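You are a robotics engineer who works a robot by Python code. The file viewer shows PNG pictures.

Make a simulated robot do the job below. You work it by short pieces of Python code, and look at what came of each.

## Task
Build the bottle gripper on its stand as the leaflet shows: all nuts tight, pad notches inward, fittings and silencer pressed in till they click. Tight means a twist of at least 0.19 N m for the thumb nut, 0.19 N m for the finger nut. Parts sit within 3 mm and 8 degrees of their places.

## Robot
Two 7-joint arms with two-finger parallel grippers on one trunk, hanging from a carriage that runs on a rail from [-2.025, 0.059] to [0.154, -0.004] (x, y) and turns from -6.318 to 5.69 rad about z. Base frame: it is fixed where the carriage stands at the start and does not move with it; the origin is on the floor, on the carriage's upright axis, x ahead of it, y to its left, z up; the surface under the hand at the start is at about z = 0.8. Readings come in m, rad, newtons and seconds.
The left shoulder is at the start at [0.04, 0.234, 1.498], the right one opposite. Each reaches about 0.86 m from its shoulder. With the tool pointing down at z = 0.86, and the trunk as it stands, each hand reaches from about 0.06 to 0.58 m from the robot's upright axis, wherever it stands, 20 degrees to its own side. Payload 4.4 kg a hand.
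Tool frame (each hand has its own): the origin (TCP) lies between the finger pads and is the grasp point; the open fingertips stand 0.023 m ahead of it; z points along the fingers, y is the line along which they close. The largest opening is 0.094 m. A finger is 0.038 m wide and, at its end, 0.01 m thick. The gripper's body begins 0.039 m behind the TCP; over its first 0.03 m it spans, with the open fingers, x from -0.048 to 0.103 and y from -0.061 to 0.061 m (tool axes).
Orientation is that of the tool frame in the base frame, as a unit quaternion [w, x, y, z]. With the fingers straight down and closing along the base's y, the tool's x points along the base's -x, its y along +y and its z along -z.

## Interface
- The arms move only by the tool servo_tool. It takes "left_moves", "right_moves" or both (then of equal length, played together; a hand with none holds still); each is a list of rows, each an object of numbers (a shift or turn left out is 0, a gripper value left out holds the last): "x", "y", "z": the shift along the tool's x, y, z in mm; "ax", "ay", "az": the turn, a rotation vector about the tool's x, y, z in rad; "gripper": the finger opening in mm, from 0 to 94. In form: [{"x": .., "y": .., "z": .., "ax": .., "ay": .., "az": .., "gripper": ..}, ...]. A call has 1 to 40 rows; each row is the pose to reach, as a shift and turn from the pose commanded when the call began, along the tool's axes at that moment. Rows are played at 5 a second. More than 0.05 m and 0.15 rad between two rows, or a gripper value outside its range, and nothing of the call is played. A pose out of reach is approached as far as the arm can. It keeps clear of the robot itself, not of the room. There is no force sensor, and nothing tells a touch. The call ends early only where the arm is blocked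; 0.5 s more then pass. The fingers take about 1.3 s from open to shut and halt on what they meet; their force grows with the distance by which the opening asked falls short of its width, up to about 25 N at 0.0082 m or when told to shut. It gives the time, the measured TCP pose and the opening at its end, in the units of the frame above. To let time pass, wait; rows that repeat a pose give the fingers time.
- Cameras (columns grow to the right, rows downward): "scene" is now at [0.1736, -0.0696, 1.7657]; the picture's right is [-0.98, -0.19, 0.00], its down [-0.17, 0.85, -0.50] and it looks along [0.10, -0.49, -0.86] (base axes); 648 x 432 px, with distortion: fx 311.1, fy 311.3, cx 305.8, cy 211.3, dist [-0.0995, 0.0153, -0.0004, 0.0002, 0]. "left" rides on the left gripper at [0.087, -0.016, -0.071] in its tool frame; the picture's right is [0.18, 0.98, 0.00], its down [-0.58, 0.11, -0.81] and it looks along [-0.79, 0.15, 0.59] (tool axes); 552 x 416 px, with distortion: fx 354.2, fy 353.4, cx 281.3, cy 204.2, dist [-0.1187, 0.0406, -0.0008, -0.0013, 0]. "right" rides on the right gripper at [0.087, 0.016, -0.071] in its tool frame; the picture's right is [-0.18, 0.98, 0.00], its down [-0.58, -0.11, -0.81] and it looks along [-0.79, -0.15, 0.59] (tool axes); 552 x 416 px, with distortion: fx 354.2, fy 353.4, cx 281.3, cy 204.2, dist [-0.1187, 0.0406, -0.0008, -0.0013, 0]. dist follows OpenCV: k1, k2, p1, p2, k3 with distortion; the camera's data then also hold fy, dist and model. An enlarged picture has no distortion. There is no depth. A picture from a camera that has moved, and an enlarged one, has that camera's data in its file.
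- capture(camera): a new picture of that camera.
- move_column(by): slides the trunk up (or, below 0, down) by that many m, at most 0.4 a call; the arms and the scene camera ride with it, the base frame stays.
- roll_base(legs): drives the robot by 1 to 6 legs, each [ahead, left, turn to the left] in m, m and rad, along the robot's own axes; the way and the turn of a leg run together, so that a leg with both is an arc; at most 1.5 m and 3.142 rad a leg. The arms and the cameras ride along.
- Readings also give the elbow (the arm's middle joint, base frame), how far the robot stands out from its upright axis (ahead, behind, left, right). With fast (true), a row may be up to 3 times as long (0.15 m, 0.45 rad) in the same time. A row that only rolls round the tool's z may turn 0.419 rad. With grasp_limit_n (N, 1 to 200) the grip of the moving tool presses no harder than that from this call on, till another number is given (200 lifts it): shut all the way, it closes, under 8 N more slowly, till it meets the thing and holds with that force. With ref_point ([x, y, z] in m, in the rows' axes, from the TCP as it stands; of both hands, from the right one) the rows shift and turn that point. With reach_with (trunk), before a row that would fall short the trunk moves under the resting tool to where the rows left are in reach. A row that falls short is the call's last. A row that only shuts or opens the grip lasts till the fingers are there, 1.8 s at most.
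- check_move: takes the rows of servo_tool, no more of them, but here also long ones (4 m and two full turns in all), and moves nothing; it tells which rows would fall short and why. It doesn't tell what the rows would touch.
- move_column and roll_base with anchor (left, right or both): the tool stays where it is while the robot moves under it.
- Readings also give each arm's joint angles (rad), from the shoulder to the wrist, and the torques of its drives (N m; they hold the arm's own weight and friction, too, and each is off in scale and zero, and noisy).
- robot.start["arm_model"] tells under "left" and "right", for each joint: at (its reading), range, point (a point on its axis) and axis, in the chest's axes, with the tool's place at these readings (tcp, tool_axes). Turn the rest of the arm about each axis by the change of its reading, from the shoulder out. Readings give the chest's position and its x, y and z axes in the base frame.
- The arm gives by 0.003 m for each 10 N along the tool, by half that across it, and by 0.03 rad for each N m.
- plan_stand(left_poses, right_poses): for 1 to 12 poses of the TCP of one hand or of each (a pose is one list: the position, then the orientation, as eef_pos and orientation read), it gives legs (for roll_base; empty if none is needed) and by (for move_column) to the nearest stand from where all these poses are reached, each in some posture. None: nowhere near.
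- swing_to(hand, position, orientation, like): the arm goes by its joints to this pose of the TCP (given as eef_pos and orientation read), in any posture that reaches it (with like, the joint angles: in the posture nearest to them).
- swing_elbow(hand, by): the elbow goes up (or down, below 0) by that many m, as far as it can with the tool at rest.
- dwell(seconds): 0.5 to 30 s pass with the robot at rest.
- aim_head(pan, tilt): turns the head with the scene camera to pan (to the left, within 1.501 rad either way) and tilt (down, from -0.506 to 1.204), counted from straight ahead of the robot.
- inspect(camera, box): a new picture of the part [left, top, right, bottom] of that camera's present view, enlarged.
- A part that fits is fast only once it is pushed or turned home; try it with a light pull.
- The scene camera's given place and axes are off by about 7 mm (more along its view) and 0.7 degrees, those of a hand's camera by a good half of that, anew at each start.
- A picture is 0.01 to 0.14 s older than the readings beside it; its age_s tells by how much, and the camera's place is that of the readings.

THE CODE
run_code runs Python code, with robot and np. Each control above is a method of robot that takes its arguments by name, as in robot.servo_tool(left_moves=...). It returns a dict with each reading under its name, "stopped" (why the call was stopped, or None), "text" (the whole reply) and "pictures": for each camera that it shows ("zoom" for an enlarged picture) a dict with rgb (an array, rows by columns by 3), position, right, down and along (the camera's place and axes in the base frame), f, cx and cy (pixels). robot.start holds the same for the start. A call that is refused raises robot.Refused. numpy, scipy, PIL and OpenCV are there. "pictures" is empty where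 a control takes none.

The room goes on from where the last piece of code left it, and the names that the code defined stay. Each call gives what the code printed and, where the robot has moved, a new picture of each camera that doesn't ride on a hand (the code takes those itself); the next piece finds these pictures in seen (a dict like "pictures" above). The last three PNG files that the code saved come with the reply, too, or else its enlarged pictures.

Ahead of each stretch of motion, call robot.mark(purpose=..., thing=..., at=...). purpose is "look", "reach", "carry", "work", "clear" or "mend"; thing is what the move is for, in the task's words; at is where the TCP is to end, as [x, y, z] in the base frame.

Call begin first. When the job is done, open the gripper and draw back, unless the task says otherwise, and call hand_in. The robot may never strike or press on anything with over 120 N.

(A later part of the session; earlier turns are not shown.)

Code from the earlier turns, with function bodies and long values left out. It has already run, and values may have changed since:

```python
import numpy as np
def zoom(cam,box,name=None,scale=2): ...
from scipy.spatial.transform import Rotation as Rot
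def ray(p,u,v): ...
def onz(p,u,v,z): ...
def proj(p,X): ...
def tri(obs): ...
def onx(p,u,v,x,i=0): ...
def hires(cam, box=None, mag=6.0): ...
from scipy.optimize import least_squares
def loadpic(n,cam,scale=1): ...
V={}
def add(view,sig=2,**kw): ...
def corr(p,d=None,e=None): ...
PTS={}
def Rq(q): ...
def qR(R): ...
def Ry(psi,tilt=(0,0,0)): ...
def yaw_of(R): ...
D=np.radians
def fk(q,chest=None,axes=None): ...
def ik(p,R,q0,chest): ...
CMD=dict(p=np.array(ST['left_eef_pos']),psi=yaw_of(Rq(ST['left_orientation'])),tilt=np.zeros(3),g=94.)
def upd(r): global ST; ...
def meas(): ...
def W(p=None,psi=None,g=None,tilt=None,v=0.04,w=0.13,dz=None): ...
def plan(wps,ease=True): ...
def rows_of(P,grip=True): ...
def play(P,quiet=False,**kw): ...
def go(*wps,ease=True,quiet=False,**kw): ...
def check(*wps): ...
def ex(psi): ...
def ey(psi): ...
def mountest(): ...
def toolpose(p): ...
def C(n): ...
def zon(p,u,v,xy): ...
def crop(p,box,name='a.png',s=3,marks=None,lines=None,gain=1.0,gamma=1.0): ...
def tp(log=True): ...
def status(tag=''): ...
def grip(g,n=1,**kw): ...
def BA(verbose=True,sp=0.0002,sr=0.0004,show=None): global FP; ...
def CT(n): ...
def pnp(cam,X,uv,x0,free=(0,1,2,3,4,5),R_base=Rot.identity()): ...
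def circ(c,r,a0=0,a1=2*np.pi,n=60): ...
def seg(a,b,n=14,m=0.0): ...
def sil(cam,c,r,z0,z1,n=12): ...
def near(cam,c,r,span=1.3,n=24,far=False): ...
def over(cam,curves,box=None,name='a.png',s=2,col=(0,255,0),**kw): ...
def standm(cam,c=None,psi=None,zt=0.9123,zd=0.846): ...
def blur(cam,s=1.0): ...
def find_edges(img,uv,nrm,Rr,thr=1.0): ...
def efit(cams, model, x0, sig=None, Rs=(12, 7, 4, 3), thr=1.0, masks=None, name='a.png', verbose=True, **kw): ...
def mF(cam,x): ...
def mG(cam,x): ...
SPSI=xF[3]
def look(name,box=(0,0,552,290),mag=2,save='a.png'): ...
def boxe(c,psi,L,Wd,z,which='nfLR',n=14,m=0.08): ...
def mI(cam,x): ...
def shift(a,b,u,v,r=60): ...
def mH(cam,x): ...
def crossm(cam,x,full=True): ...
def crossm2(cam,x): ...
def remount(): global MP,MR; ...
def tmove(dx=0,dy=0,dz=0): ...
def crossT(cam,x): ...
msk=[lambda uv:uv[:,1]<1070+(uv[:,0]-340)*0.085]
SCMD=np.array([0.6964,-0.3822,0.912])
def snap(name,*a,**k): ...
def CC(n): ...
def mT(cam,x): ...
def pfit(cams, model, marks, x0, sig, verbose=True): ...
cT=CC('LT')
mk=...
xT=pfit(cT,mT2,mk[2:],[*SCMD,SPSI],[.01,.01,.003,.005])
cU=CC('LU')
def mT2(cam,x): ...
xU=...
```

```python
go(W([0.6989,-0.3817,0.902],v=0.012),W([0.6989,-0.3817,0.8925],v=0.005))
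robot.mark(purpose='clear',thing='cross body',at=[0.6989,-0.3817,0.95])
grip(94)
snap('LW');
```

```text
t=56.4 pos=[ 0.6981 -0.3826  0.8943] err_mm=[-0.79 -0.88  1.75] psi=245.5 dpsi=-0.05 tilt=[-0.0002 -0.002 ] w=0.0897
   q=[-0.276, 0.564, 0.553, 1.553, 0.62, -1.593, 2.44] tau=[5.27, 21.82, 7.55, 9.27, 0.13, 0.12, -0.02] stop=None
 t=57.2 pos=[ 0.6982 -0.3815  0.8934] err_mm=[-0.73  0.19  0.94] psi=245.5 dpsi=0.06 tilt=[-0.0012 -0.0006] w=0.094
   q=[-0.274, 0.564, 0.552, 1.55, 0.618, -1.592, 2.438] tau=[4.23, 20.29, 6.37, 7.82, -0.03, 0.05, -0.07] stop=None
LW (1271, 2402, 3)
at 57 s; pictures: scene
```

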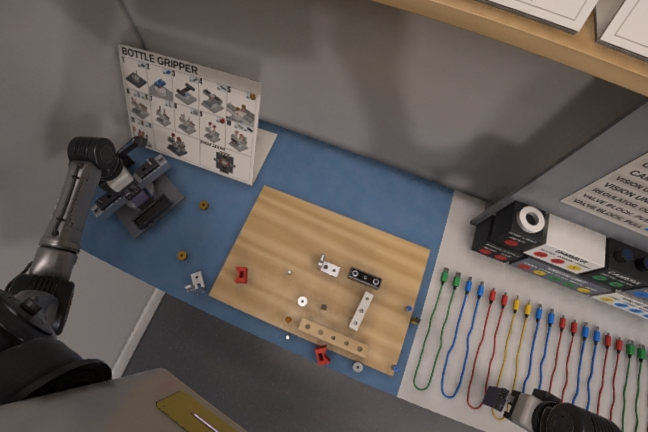

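View /workdir/runs/start0/big.png

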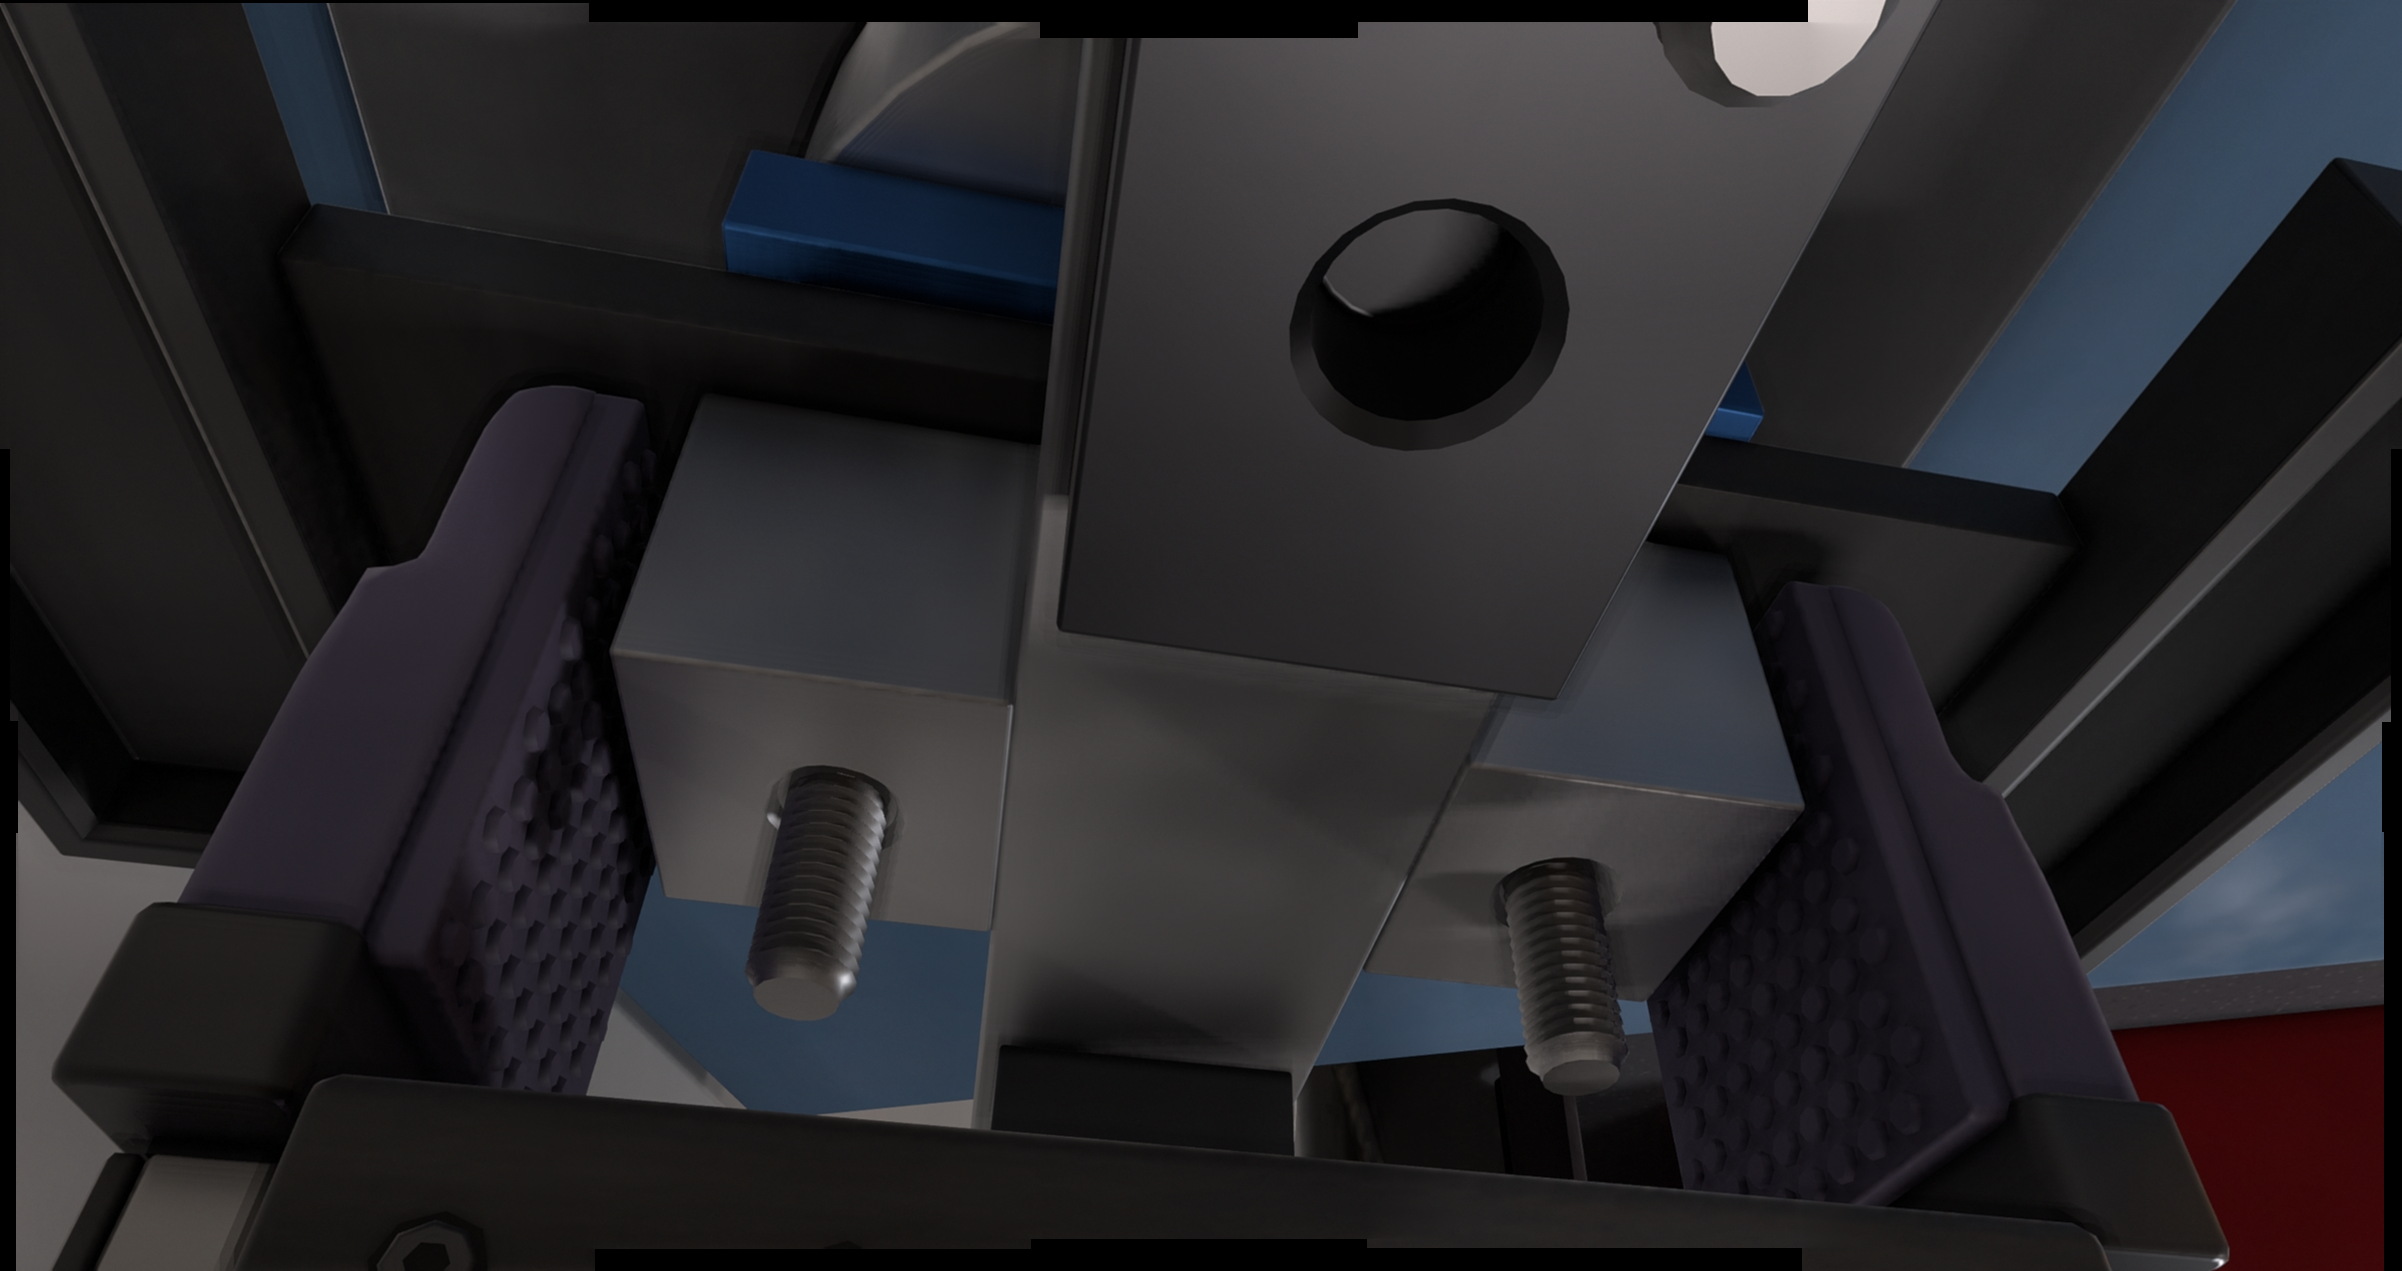

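```python
def mW(cam,x):
    c=np.array([x[0],x[1],x[2]]); out=[]
    for s in(1,-1):
        q=c+s*0.03*ex(x[3]); out+=[circ(q,0.0029,n=24)]
    X=ex(x[3]+np.pi/2); Y=ey(x[3]+np.pi/2); cc_=np.array([x[4],x[5],x[6]]); P=lambda a,b,z=0:cc_+a*X+b*Y+[0,0,z]
    lw,lL,wh=0.0147,0.0452,0.016
    for s in(1,-1): out+=[seg(P(-lw,s*lL),P(lw,s*lL),14,.1),seg(P(lw,s*wh),P(lw,s*lL),10,.15)]
    out+=[seg(P(-lw,-wh),P(-lw,-0.024),6,.1),seg(P(-lw,wh),P(-lw,0.023),6,.1)]
    return out
cW=CC('LW'); xW=pfit(cW,lambda c,x:[(x[:3]+s*0.03*ex(x[3]))[None] for s in(-1,1)],[(0,(796,998)),(1,(1581,1077))],[0.6987,-0.382,0.911,SPSI],[.01,.01,.01,.01])
xW=efit(cW,mW,[*xW,0.6987,-0.382,0.8925],Rs=(12,6,3),gain=2.5,thr=0.5)
n1=np.array([0.5175,-0.4245,0.815])
robot.mark(purpose='reach',thing='thumb nut',at=[0.5175,-0.4245,0.827])
wp=[W(dz=0.035,v=0.02),W([0.68,-0.386,0.958]),W([0.55,-0.415,0.935],D(208),g=60),W([n1[0],n1[1],0.89],D(205),g=50),W(dz=-0.035,g=44,v=0.025)]
check(*wp); go(*wp)
snap('LX');
```

```text
pfit [ 0.699  -0.3818  0.9103  2.7095] sd [0.11 0.25 0.16 4.7 ] res [-0.   0.1  0.  -0.1]
fit [ 0.699  -0.3818  0.9103  2.7092  0.6987 -0.382   0.8926] sd [0.05 0.1  0.06 1.33 0.04 0.07 0.04] n 92 of 108 med 0.41
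12 every row is in reach
 t=60.4 pos=[ 0.519  -0.425   0.8537] err_mm=[ 1.52 -0.5  -1.35] psi=205.0 dpsi=0.07 tilt=[ 0.0004 -0.0014] w=0.0489
   q=[-0.168, 0.531, 0.073, 1.681, 0.536, -1.536, 2.197] tau=[9.06, 14.87, 5.63, 7.59, 0.04, 0.1, -0.09] stop=None
LX (1271, 2402, 3)
at 60 s; pictures: scene, a.png
```

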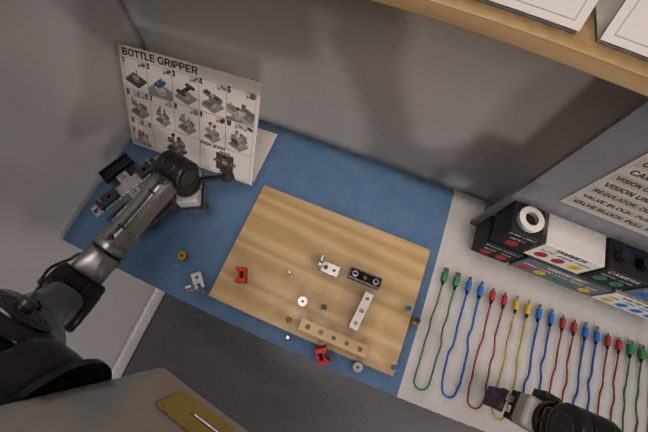

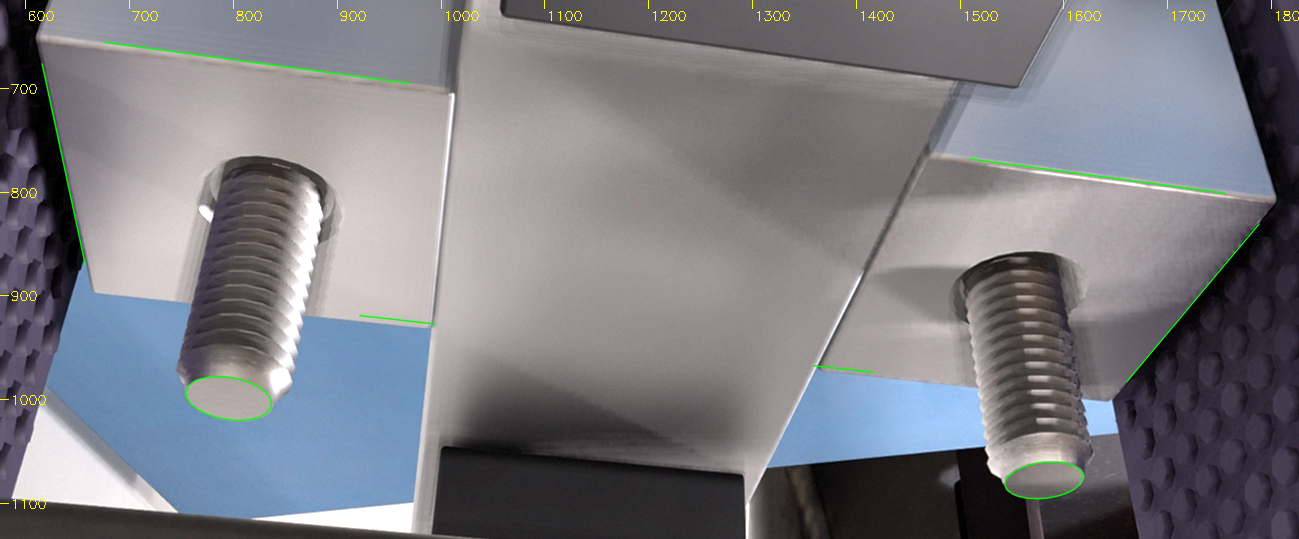

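View /workdir/runs/start0/big.png

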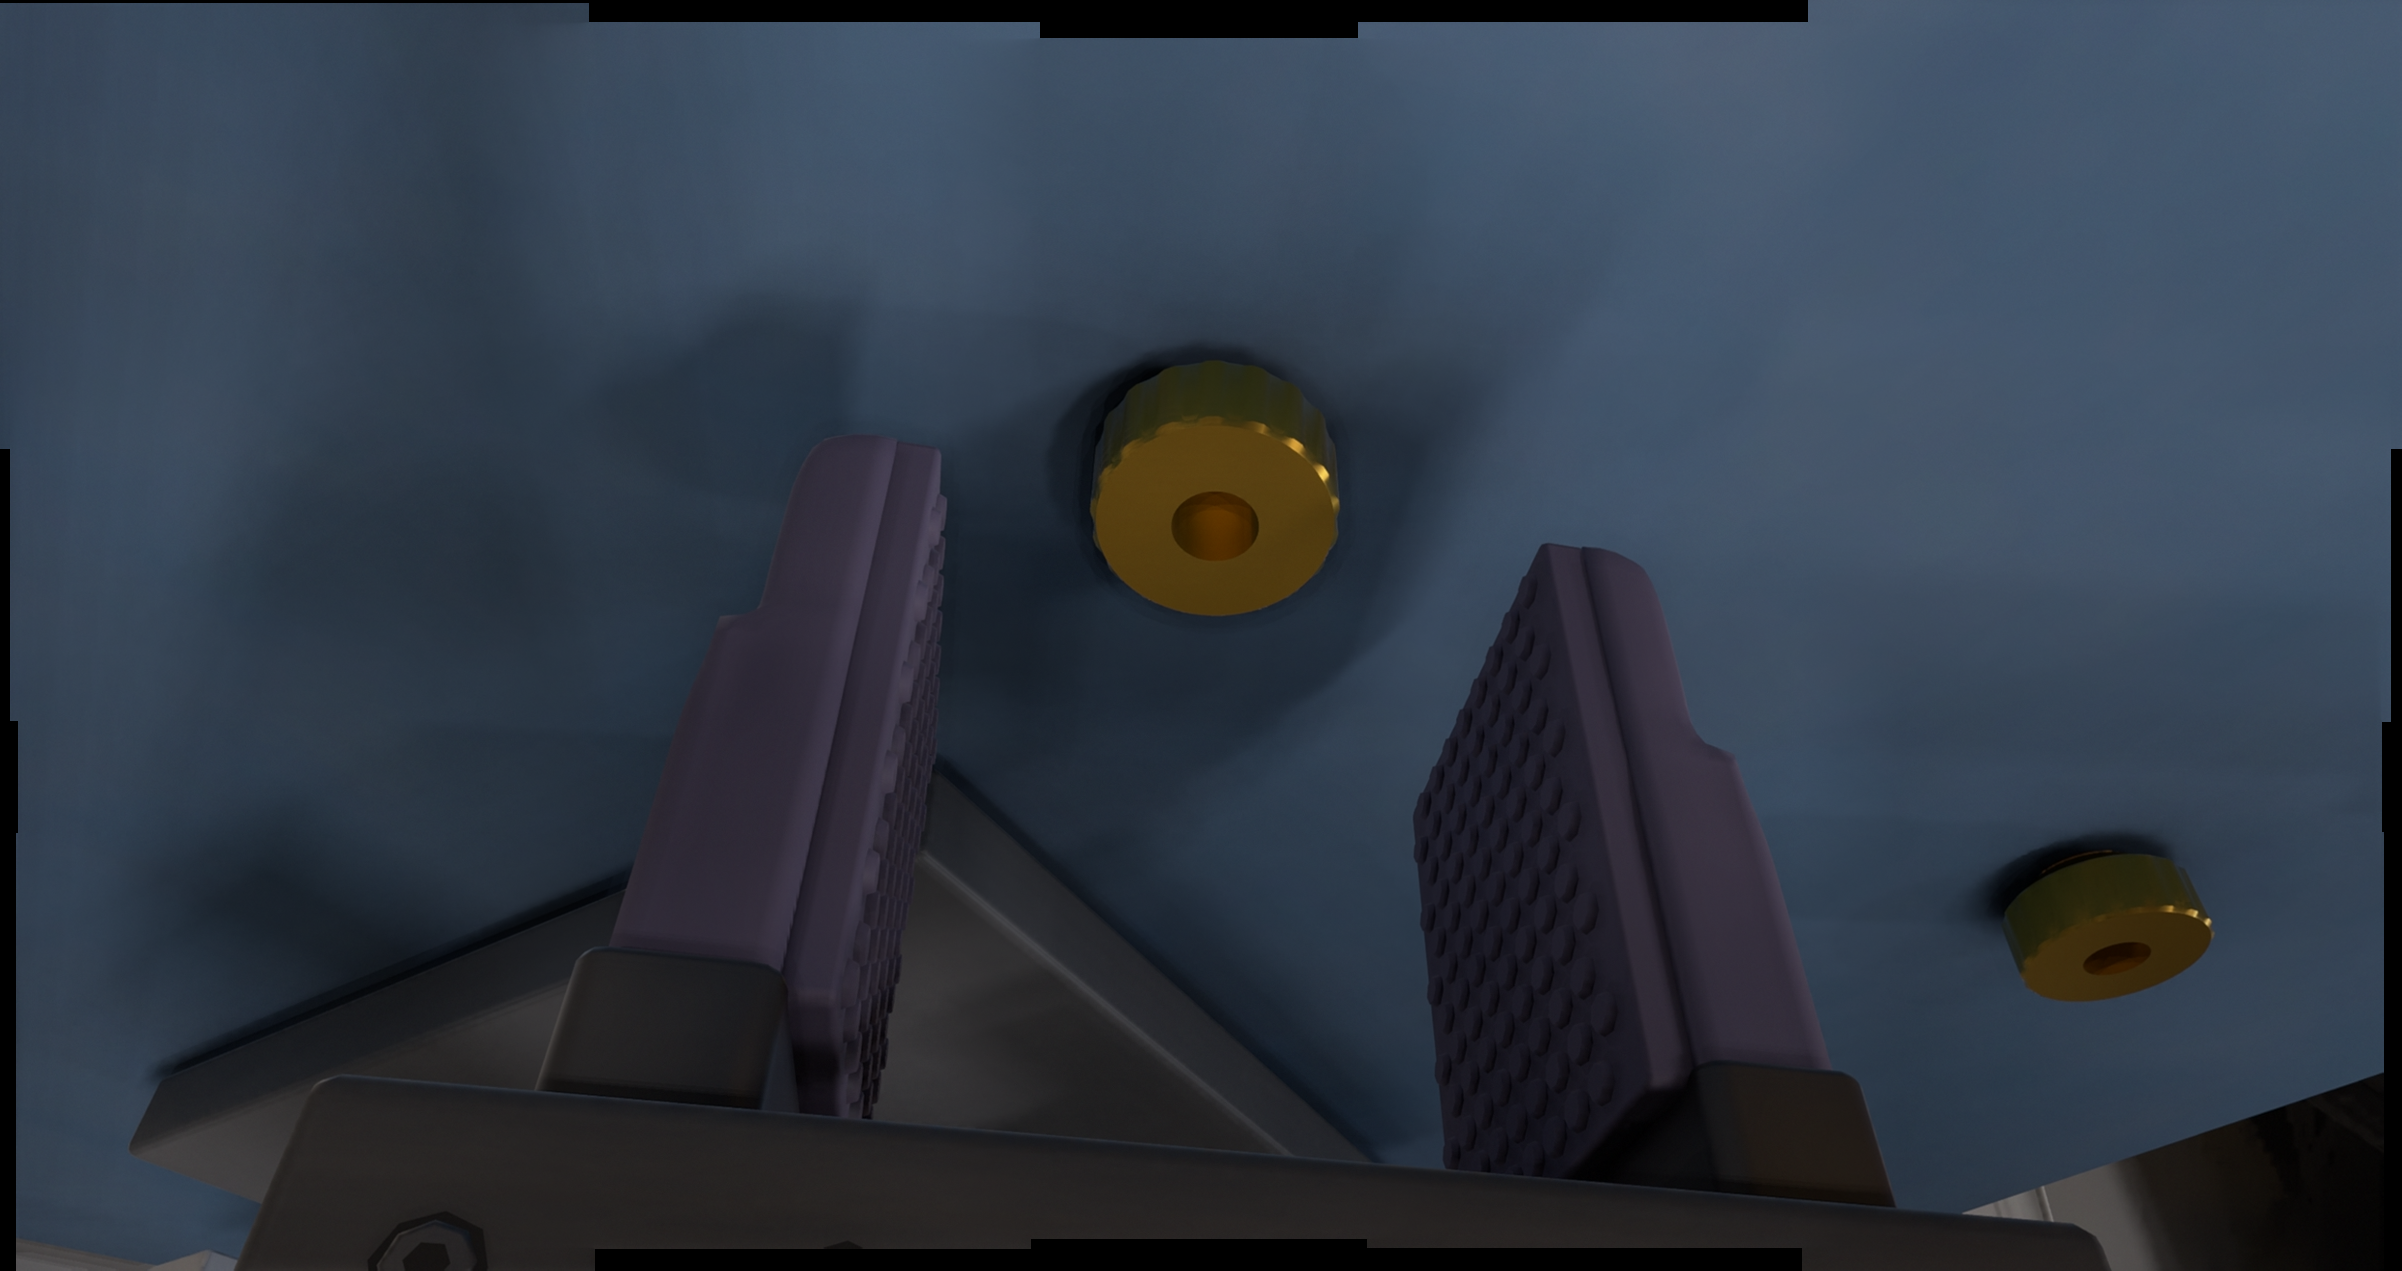

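```python
def plan(wps,ease=True):
    cur=np.concatenate([CMD['p'],[CMD['psi']],CMD['tilt'],[CMD['g']]]); K=[cur]; T=[0]
    for w in wps:
        n=K[-1].copy()
        if w['p'] is not None: n[:3]=w['p']
        if w['dz'] is not None: n[2]+=w['dz']
        if w['psi'] is not None: n[3]=w['psi']
        if w['tilt'] is not None: n[4:7]=w['tilt']
        if w['g'] is not None: n[7]=w['g']
        d=n-K[-1]
        T.append(T[-1]+max(np.linalg.norm(d[:3])/w['v'],np.hypot(d[3],np.linalg.norm(d[4:7]))/w['w'],1e-3)); K.append(n)
    K=np.array(K); T=np.array(T); Lt=T[-1]
    if ease and Lt>2.5:
        N=int(np.ceil(Lt+1.2)); st=np.ones(N); st[0]=0.5; st[-1]=0.35
        if N>4: st[-2]=0.8
    else:
        N=max(1,int(np.ceil(Lt-1e-6))); st=np.ones(N)
    s=np.cumsum(st)/st.sum()*Lt
    P=np.stack([np.interp(s,T,K[:,i]) for i in range(8)],1)
    P[:,7]=K[np.clip(np.searchsorted(T,s-1e-9),1,len(T)-1),7]
    return P
add('LX',nut1=(1215,526),nut2=(2117,958),st_c4=(920,856),st_c1=(129,1152))
add('LW',3,st_a=(796,998),st_b=(1581,1077))
BA(show=('nut','st_a','st_b','st_c'),sp=0.0007,sr=0.001)
cX=CC('LX')
def nutm(cam,x,rh=0.0044):
    c=x[:3]; return [circ(c,x[3],n=30),near(cam,c,x[4]-0.0004,1.2,30,far=True)]+sil(cam,c,x[4],c[2]-0.009,c[2]-0.002,8)+[near(cam,c-[0,0,x[5]],x[4],1.0,30)]
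c0=onz(cX,1215,526,PTS['nut1'][2]+0.0005)
xN=efit(cX,nutm,[*c0,0.0043,0.0123,0.010],sig=[.01,.01,.0001,.01,.01,.01],Rs=(10,6,3),gain=2,thr=0.5)
print((xN[:3]-CMD['p'])*1000)
print('table',zon(cX,938,757,onz(cX,920,856,PTS['st_c4'][2])))
```

```text
cost 56.54625287256948 n 438 {'scene': array([  1.63,   0.58,  12.93,  -6.09,   4.91, -12.5 ]), 'left': array([ 1.25, -2.86, -4.34, -7.52, -1.23, -4.07]), 'right': array([ 3.48,  2.77,  0.32, -3.08,  3.41,  0.76])} sd left [0.19 0.61 0.68 1.62 1.43 1.16] fing [ 0.0186  0.0225 -0.0284  0.0009]
LA [ 0.28  0.32  0.16 -0.04 -0.38 -0.11]
LB [-0.33 -0.66  0.19  0.08 -0.04 -0.53]
LC [-0.66 -0.55 -0.42 -0.27  0.47  1.57]
LD [ 0.13  0.16 -0.34  0.47 -0.23 -0.66]
LF [ 0.4  -0.08 -0.6  -0.18  0.04  0.15]
LG [ 0.24 -0.08  0.21 -0.14 -0.13  0.1 ]
LH [ 0.59  0.54  0.25  0.31 -0.01  0.04]
LI [-0.17  0.99 -0.73  0.05  0.08  0.07]
LJ [-0.17 -0.05  0.02 -0.03 -0.05 -0.35]
LP [-0.19  0.56  0.17  0.16  0.03  0.06]
LW [-0.27 -0.48  0.15 -0.    0.05  0.03]
LX [-0.31 -0.14  0.14 -0.15 -0.08  0.23]
SA [-0.   -0.01  0.25  0.04 -0.06 -0.  ]
SC [-0.08 -0.03  0.07  0.13  0.28  0.37]
l10 [ 0.36 -0.26  0.41 -0.36 -0.42  0.04]
st_a [ 0.7249 -0.3954  0.912 ] [0.6 0.5 0.9] [('SA', 0.3), ('s14', 1.2), ('SC', 1.2), ('LF', 1.3), ('LH', 0.3), ('LW', 1.1)]
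st_b [ 0.6705 -0.3705  0.912 ] [0.5 0.4 0.9] [('SA', 0.6), ('s14', 0.9), ('SC', 1.5), ('LF', 0.5), ('LH', 0.2), ('LI', 0.8), ('LW', 1.4)]
st_c1 [ 0.7417 -0.501   0.8174] [0.9 0.7 1.2] [('SA', 1.3), ('s14', 2.5), ('SC', 0.1), ('LG', 0.6), ('LH', 0.7), ('LX', 0.4)]
st_c2 [ 0.8172 -0.3395  0.8147] [3.8 1.3 5.1] [('SA', 0.3), ('s14', 0.9), ('SC', 1.7)]
st_c3 [ 0.6566 -0.2659  0.8124] [3.  1.  5.4] [('SA', 1.2), ('s14', 1.6), ('SC', 1.7)]
st_c4 [ 0.5801 -0.4268  0.8175] [0.8 0.5 1.3] [('SA', 2.3), ('s14', 2.9), ('SC', 1.0), ('LX', 1.6)]
nut1 [ 0.5178 -0.4254  0.8139] [0.5 0.5 1.1] [('SA', 0.6), ('s4', 0.5), ('r11', 0.5), ('SC', 0.5), ('LF', 0.6), ('LX', 0.6)]
nut2 [ 0.5058 -0.2736  0.8128] [0.6 0.6 1.1] [('SA', 0.5), ('s4', 0.9), ('l10', 3.7), ('SC', 0.6), ('LX', 0.8)]
st_bb [ 0.6705 -0.3705  0.8458] [0.5 0.4 1.1] [('LF', 0.8), ('SC', 0.2), ('s14', 1.1)]
st_ab [ 0.7249 -0.3954  0.8458] [0.6 0.5 1.1] [('LF', 4.1), ('SC', 1.5), ('s14', 2.0)]
fit [ 0.5171 -0.4245  0.8144  0.0044  0.0124  0.0092] sd [0.08 0.06 0.1  0.03 0.05 0.15] n 106 of 106 med 0.45
[ -0.3935   0.0201 -40.6051]
table (np.float64(0.8007229503141978), np.float64(0.0002702459303260848))
at 60 s; pictures: a.png
```

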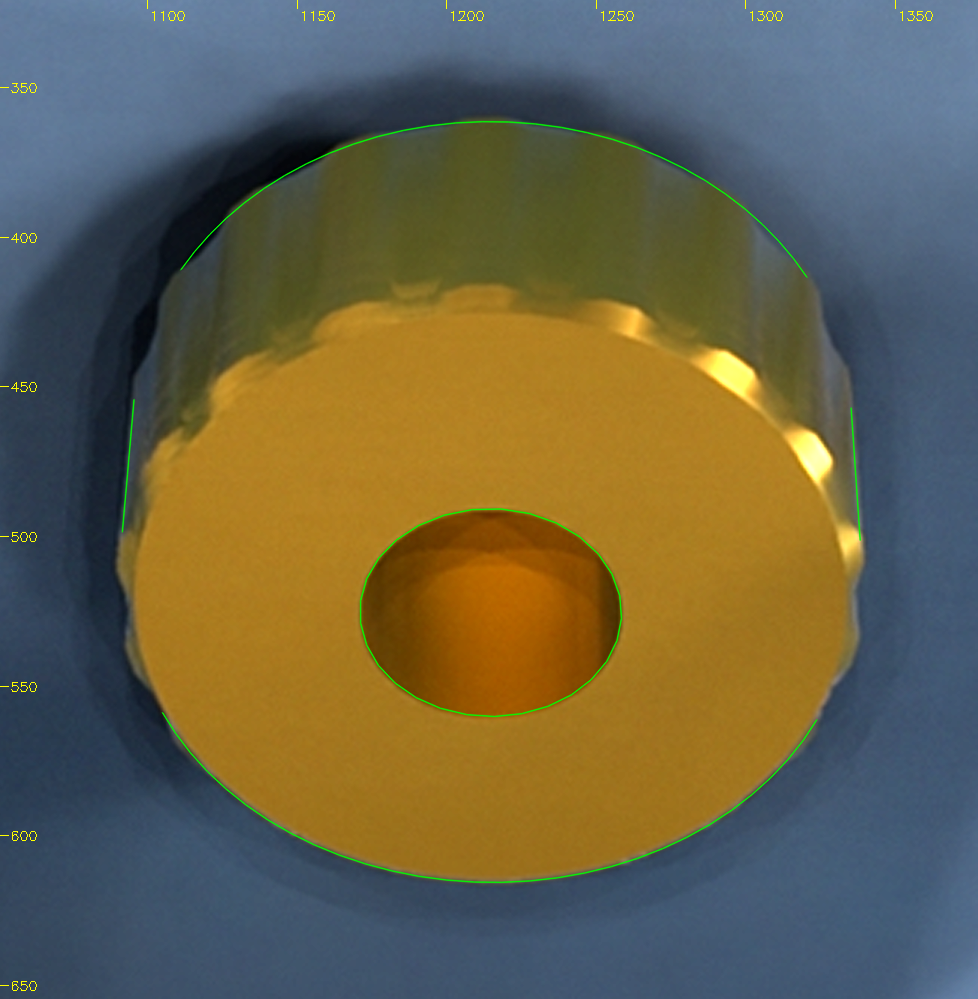

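```python
go(W([xN[0],xN[1],0.8265],g=38,v=0.012))
grip(0)
snap('LY',(130,60,430,270),6,save=None)
cY=CT('LY')
def nutT(cam,x):
    R=Rot.from_rotvec([x[3],x[4],0]); c=x[:3]; k=x[5]; T=lambda P:R.apply(P*k)+c
    return [T(circ([0,0,0],0.0044,n=30)),T(circ([0,0,0],0.012,D(130),D(215),24)),T(circ([0,0,0.0092],0.0124,D(-55),D(35),24))]
xn=efit(cY,nutT,[0,0,0.012,0,0,1],sig=[.01,.01,.003,.02,.02,1e-5],Rs=(24,12,6,3),gain=2,thr=0.5,box=[500,200,1400,1000],s=1.2)
```

```text
t=61.4 pos=[ 0.5179 -0.4259  0.8272] err_mm=[ 0.81 -1.38  0.71] psi=205.0 dpsi=0.07 tilt=[-0.0004  0.0014] w=0.0384
   q=[-0.152, 0.506, 0.052, 1.597, 0.511, -1.468, 2.169] tau=[9.08, 14.23, 5.04, 7.5, 0.0, 0.09, -0.12] stop=None
 t=62.1 pos=[ 0.5174 -0.425   0.8265] err_mm=[ 0.32 -0.56  0.01] psi=205.0 dpsi=0.09 tilt=[0.0008 0.0009] w=0.0238
   q=[-0.155, 0.506, 0.054, 1.599, 0.511, -1.468, 2.171] tau=[8.66, 14.73, 5.72, 7.57, 0.13, -0.02, -0.1] stop=None
LY (1313, 1870, 3)
fit [ 0.0008 -0.0002  0.0124  0.0058  0.0117  1.    ] sd [0.15 0.04 0.15 5.11 3.23 0.01] n 77 of 78 med 0.31
at 62 s; pictures: scene, a.png
```

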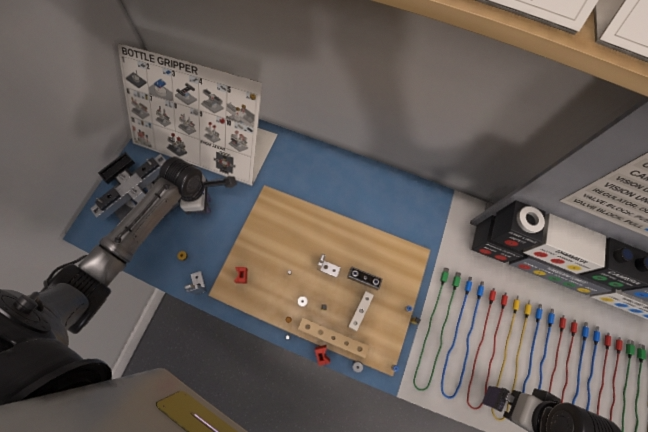

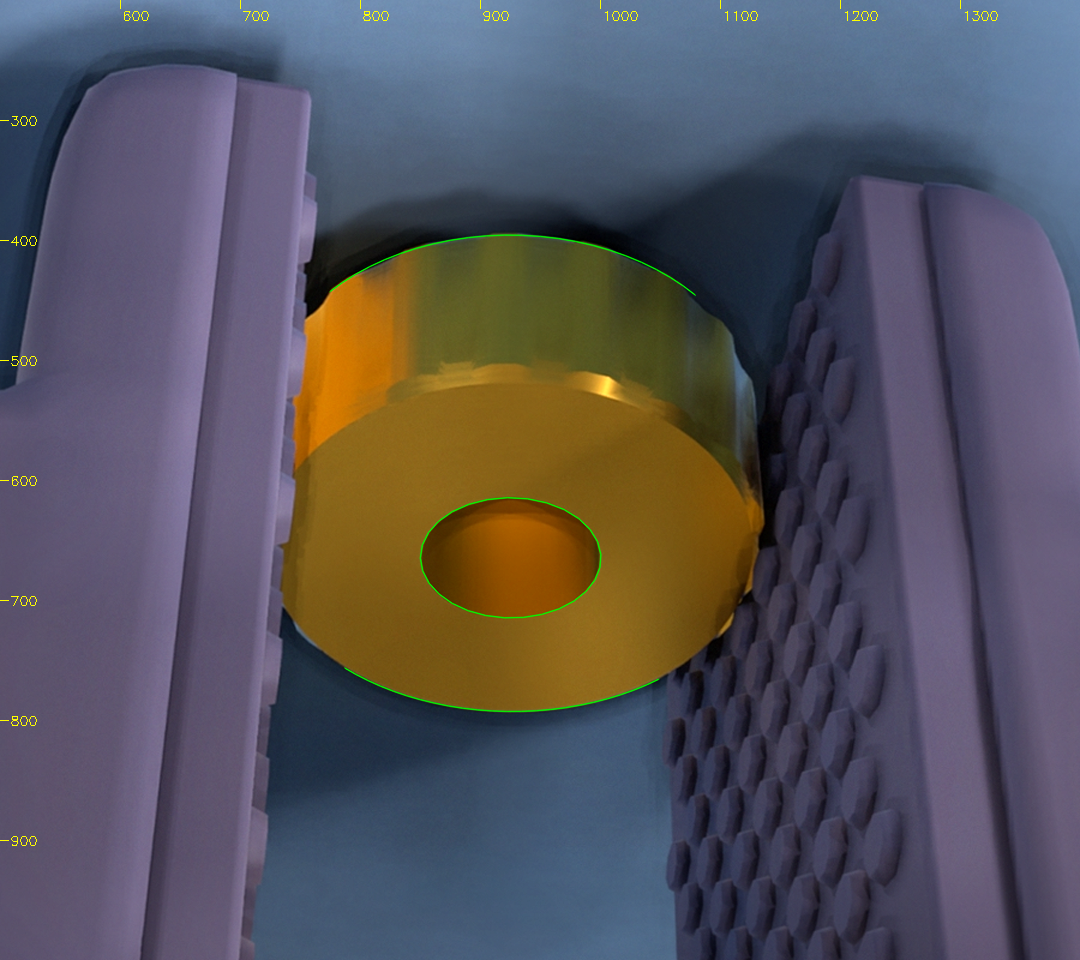

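```python
def mB(cam,x):
    R=Rot.from_rotvec(x[3:6]); T=lambda P:R.apply(P)+x[:3]
    out=[circ([s*0.03,0,0],0.0056,n=40) for s in(1,-1)]+[seg([-0.044,s*0.025,0],[-0.02,s*0.025,0],20) for s in(1,-1)]+[seg([0.02,s*0.025,0],[0.044,s*0.025,0],20) for s in(1,-1)]+[seg([-0.045,-0.024,0],[-0.045,0.024,0],20),seg([0.045,-0.024,0.012],[0.045,0.024,0.012],20)]
    return [T(o) for o in out]
for n in('LF','LG'): efit(CT(n),mB,[-0.0005,0,0.0168,0,0,0],sig=[.01,.01,.01,.01,.05,.05],Rs=(8,5,3),thr=0.5,name=None)
efit(CT('LL'),mH,[-0.001,0,0.017,0,0,0],sig=[.01,.01,.01,.01,.05,.05],Rs=(8,5,3),thr=0.5,name=None)
efit(CT('LS'),crossT,[0,0,0.001,0,0,0],sig=[.01,.01,.01,.003,.05,.05],Rs=(8,5,3),masks=msk,name=None)
for k in(0.96,0.98,1.0,1.02,1.04):
    x=efit(cY,nutT,[*(cY['position']+(xn[:3]-cY['position'])*k),0,0,k],sig=[.01,.01,.01,.001,.001,1e-6],Rs=(5,3),thr=0.5,name=None,verbose=False); print(k,x[:3]*1000)
print(cY['position'])
```

```text
fit [ 0.0001 -0.      0.016   0.0095 -0.0042  0.0019] sd [0.03 0.02 0.05 2.44 0.73 0.5 ] n 195 of 200 med 0.42
fit [ 0.0001 -0.      0.0161  0.0032 -0.0029  0.0015] sd [0.03 0.02 0.05 2.04 0.71 0.42] n 194 of 200 med 0.39
fit [-0.0004 -0.      0.0165  0.0199  0.0031  0.0023] sd [0.07 0.02 0.07 4.28 0.93 0.43] n 151 of 160 med 0.34
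fit [ 0.0001  0.0002  0.0006  0.0003 -0.0066  0.0029] sd [0.08 0.05 0.07 1.96 1.31 2.39] n 106 of 158 med 0.24
0.96 [ 4.4474 -0.8571  9.0878]
0.98 [ 2.6196 -0.5385 10.7672]
1.0 [ 0.7919 -0.22   12.4466]
1.02 [-1.0359  0.0985 14.1261]
1.04 [-2.8637  0.4171 15.8055]
[ 0.0922 -0.0161 -0.0715]
at 62 s; pictures: none, as the robot has not moved
```

```python
SPSI=D(155.3); SCMD=np.array([0.699,-0.3818,0.9103])
sa=SCMD-0.03*ex(SPSI); sb=SCMD+0.03*ex(SPSI); print(sa,sb)
robot.mark(purpose='carry',thing='thumb nut',at=[float(sa[0]),float(sa[1]),0.935])
wp=[W([0.52,-0.4245,0.91]),W([0.59,-0.41,0.965],D(225)),W([0.71,-0.396,0.962],D(268)),W([sa[0]-0.001,sa[1],0.954],D(270),v=0.02),W(dz=-0.009,v=0.008)]
check(*wp); go(*wp)
snap('M1',(130,20,430,270),6,save=None)
c=CC('M1')
def studm(cam,x,r=0.0039,L=0.016): return [circ(x[:3],0.0029,n=24)]+sil(cam,x[:3],r,x[2]-L,x[2]-0.003,14)
over(c,studm(c,sa)+[circ(sa-[0,0,0.0177],0.0056)],[400,0,1500,1100],'a.png',1.0,gain=2.2);
```

```text
[ 0.7263 -0.3943  0.9103] [ 0.6717 -0.3693  0.9103]
14 every row is in reach
 t=65.4 pos=[ 0.7245 -0.3949  0.9467] err_mm=[-0.8  -0.57  1.74] psi=270.0 dpsi=-0.05 tilt=[ 0.0004 -0.0013] w=0.0238
   q=[-0.185, 0.565, 0.679, 1.573, 0.565, -1.763, 2.766] tau=[5.66, 21.85, 6.32, 8.0, 0.06, 0.08, -0.14] stop=None
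M1 (1576, 1902, 3)
at 65 s; pictures: scene, a.png
```

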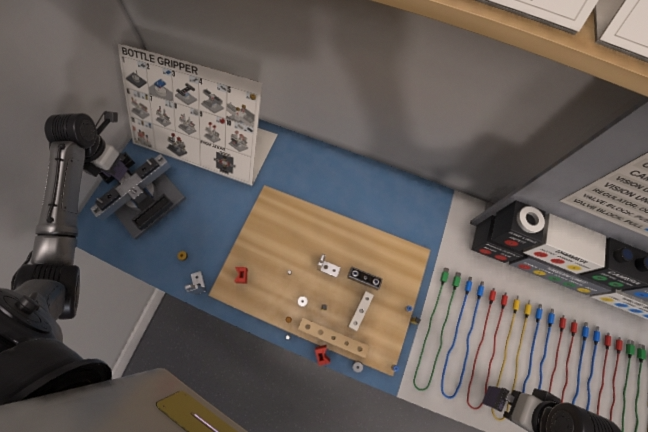

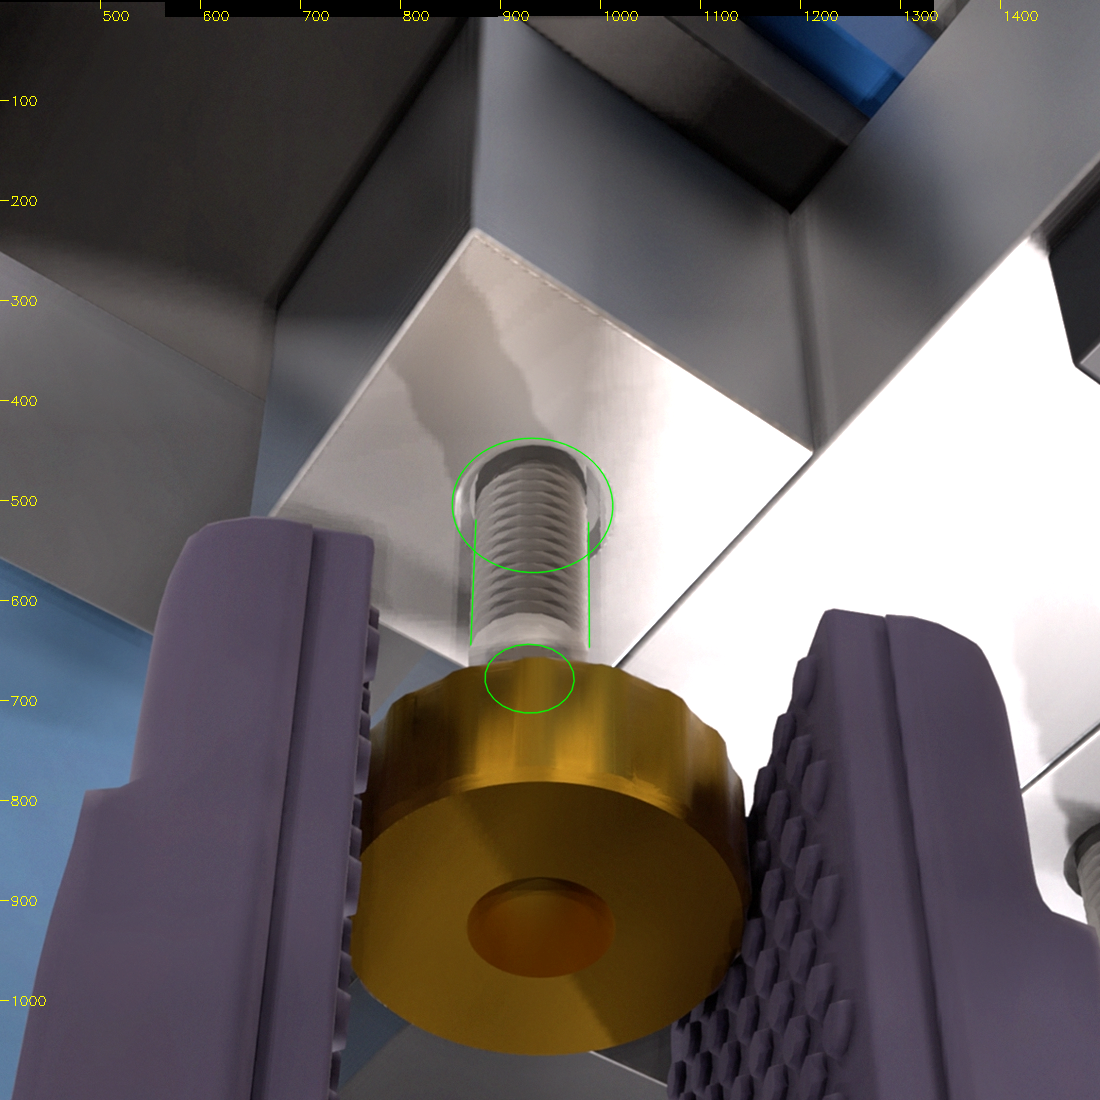

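```python
DIM=dict(bw=0.0162,bl=0.1165,bh=0.030,ll=0.045,lw=0.015,sw=0.0145,s0=0.0345,s1=0.0935,sh=0.012,dv=0.056,dr=0.0064,sv=0.079,st=0.0337,pv=0.105,pr=0.0078,tz=0.0177,ht=0.007)
EXTRA_BOX=[]; EXTRA_CYL=[]; EXTRA_CURVES=[]
def asm_parts(d):
    B=[((-d['bw'],d['bw']),(-d['bl'],d['bl']),(-d['bh'],0)),((-d['ll'],d['ll']),(-d['lw'],d['lw']),(-d['bh'],0)),
       ((-d['sw'],d['sw']),(d['s0'],d['s1']),(0,d['sh'])),((-d['sw'],d['sw']),(-d['s1'],-d['s0']),(0,d['sh']))]
    Cy=[((s*0.03,0),0.0039,(0,d['tz'])) for s in(1,-1)]+[((0,s*d['sv']),0.003,(d['sh'],d['st'])) for s in(1,-1)]
    return B,Cy
def box_edges(b,step=0.002):
    out=[]
    for ax in range(3):
        o=[i for i in range(3) if i!=ax]; L=b[ax][1]-b[ax][0]; n=max(4,int(L/step))
        for i in(0,1):
            for j in(0,1):
                a=np.zeros(3); c=np.zeros(3); a[o[0]]=c[o[0]]=b[o[0]][i]; a[o[1]]=c[o[1]]=b[o[1]][j]; a[ax],c[ax]=b[ax]
                out.append((ax,a,c))
    return out
_NS={}
def asm_curves(d):
    B,Cy=asm_parts(d); out=[]
    for k,b in enumerate(B):
        for m,(ax,a,c) in enumerate(box_edges(b)):
            if k>=2 and ax<2 and a[2]==0: continue
            n=_NS.setdefault((k,m),max(4,int(np.linalg.norm(c-a)/0.002))); out.append(seg(a,c,n,0.5/n))
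    for s in(1,-1):
        out+=[circ([s*0.03,0,d['tz']],0.0029,n=16),circ([0,s*d['dv'],d['sh']],d['dr'],n=24),circ([0,s*d['sv'],d['st']],0.002,n=12)]
        p=d['pr']; cs=[[-p,s*d['pv']-p,0],[p,s*d['pv']-p,0],[p,s*d['pv']+p,0],[-p,s*d['pv']+p,0]]
        out+=[seg(cs[i],cs[(i+1)%4],6,.15) for i in range(4)]
    return out+list(EXTRA_CURVES)
def hit_box(o,P,b,eps=0.0004):
    lo=np.array([q[0] for q in b])+eps; hi=np.array([q[1] for q in b])-eps; dd=P-o; dd=np.where(np.abs(dd)<1e-12,1e-12,dd)
    t1=(lo-o)/dd; t2=(hi-o)/dd; tn=np.minimum(t1,t2).max(1); tf=np.maximum(t1,t2).min(1)
    return (tn<tf)&(tn<1)&(tf>0)
def hit_cyl(o,P,c,eps=0.0003):
    (cx,cy),r,(z0,z1)=c; dd=P-o; oc=o[:2]-[cx,cy]; a=(dd[:,:2]**2).sum(1); b=dd[:,:2]@oc; q=b*b-a*(oc@oc-(r-eps)**2); ok=q>0; sq=np.sqrt(np.maximum(q,0))
    dz=np.where(np.abs(dd[:,2])<1e-12,1e-12,dd[:,2]); ta=(z0+eps-o[2])/dz; tb=(z1-eps-o[2])/dz
    tn=np.maximum((-b-sq)/a,np.minimum(ta,tb)); tf=np.minimum((-b+sq)/a,np.maximum(ta,tb)); return ok&(tn<tf)&(tn<1)&(tf>0)
def grip_boxes(w,m=0.001):
    B=[((-0.2,0.021),(-0.1,0.1),(-0.1,-0.0385))]
    for s in(1,-1):
        B+=[((-0.019-m,0.019+m),tuple(sorted((s*(w/2-m),s*(w/2+0.011+m)))),(-0.04,0.0228+m)),((-0.019-m,0.019+m),tuple(sorted((s*(w/2-m),s*(w/2+0.015+m)))),(-0.04,0.007)),((-0.021-m,0.021+m),tuple(sorted((s*(w/2+0.003),s*(w/2+0.02+m)))),(-0.04,-0.022))]
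    return B
HELD_BOX=[]; HELD_CYL=[]
def AR(x): return Rot.from_rotvec([x[4],x[5],0])*Rot.from_rotvec([0,0,x[3]])
def visible(name,x,d):
    cam=CC(name); p=V[name]; cs=asm_curves(d); P=np.vstack(cs); R=AR(x); Pw=R.apply(P)+x[:3]; o=R.inv().apply(cam['position']-x[:3])
    B,Cy=asm_parts(d); vis=np.ones(len(P),bool)
    for b in B+EXTRA_BOX: vis&=~hit_box(o,P,b)
    for c in Cy+EXTRA_CYL: vis&=~hit_cyl(o,P,c)
    vis&=~((np.abs(P[:,0])<d['bw']-0.001)&(np.abs(P[:,1])<d['lw']+0.001))
    Rt=Ry(float(p['cmd']['psi']),p['cmd']['tilt']); Pt=Rt.inv().apply(Pw-p['cmd']['p']); ot=CT(name)['position']
    for b in grip_boxes(p['w'])+p.get('hb',[]): vis&=~hit_box(ot,Pt,b,0)
    for c in p.get('hc',[]): vis&=~hit_cyl(ot,Pt,c,-0.001)
    uv=proj(cam,Pw); h,w=cam['rgb'].shape[:2]
    vis&=((Pw-cam['position'])@cam['along']>0.02)&(uv[:,0]>25)&(uv[:,0]<w-25)&(uv[:,1]>45)&(uv[:,1]<h-25)
    runs=[]; k=0
    for ci,c in enumerate(cs):
        v=vis[k:k+len(c)]; k+=len(c); idx=np.flatnonzero(v)
        for g in np.split(idx,np.flatnonzero(np.diff(idx)>1)+1):
            if len(g)>=3: runs.append((ci,g))
    return runs
AX=np.array([0.699,-0.3818,0.8926,SPSI,0,0])
def afit(name,x0=None,Rs=(24,14,8,4),out='a.png',sig=(.005,.005,.005,.01,.003,.003),**kw):
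    x0=AX if x0 is None else np.array(x0); cs=asm_curves(DIM); runs=visible(name,x0,DIM); Pl=[cs[i][g] for i,g in runs]
    def model(cam,x): R=AR(x); return [R.apply(p)+x[:3] for p in Pl]
    cam=CC(name); h,w=cam['rgb'].shape[:2]; kw.setdefault('box',[0,0,w,h]); kw.setdefault('s',min(1300/(kw['box'][2]-kw['box'][0]),1000/(kw['box'][3]-kw['box'][1]))); kw.setdefault('gain',1.8)
    x=efit(cam,model,x0,sig=sig,Rs=Rs,thr=0.6,name=out,**kw); V[name]['ax']=x; return x
def A2W(x,P): return AR(x).apply(P)+x[:3]
def in_tool(name,X):
    c=V[name]['cmd']; return Ry(float(c['psi']),c['tilt']).inv().apply(X-c['p'])
_snap2=snap
def snap(name,*a,**k):
    p=_snap2(name,*a,**k); p['hb']=list(HELD_BOX); p['hc']=list(HELD_CYL); return p
HELD_CYL[:]=[((0,0),0.0125,(0.012,0.0255))]
snap('M2',save=None)
x=afit('M2'); print('stud in tool',in_tool('M2',A2W(x,[-0.03,0,0.0177]))*1000)
xw=afit('LW',out='b.png')
```

```text
M2 (1271, 2402, 3)
fit [ 0.6988 -0.3816  0.8927  2.7196  0.0027  0.0065] sd [0.02 0.04 0.07 0.45 0.6  0.96] n 288 of 327 med 0.59
stud in tool [-0.3833 -1.0225 34.8286]
fit [ 0.699  -0.3835  0.894   2.7089 -0.0069  0.0045] sd [0.02 0.03 0.04 0.29 0.54 0.49] n 295 of 412 med 1.0
at 65 s; pictures: a.png, b.png
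```

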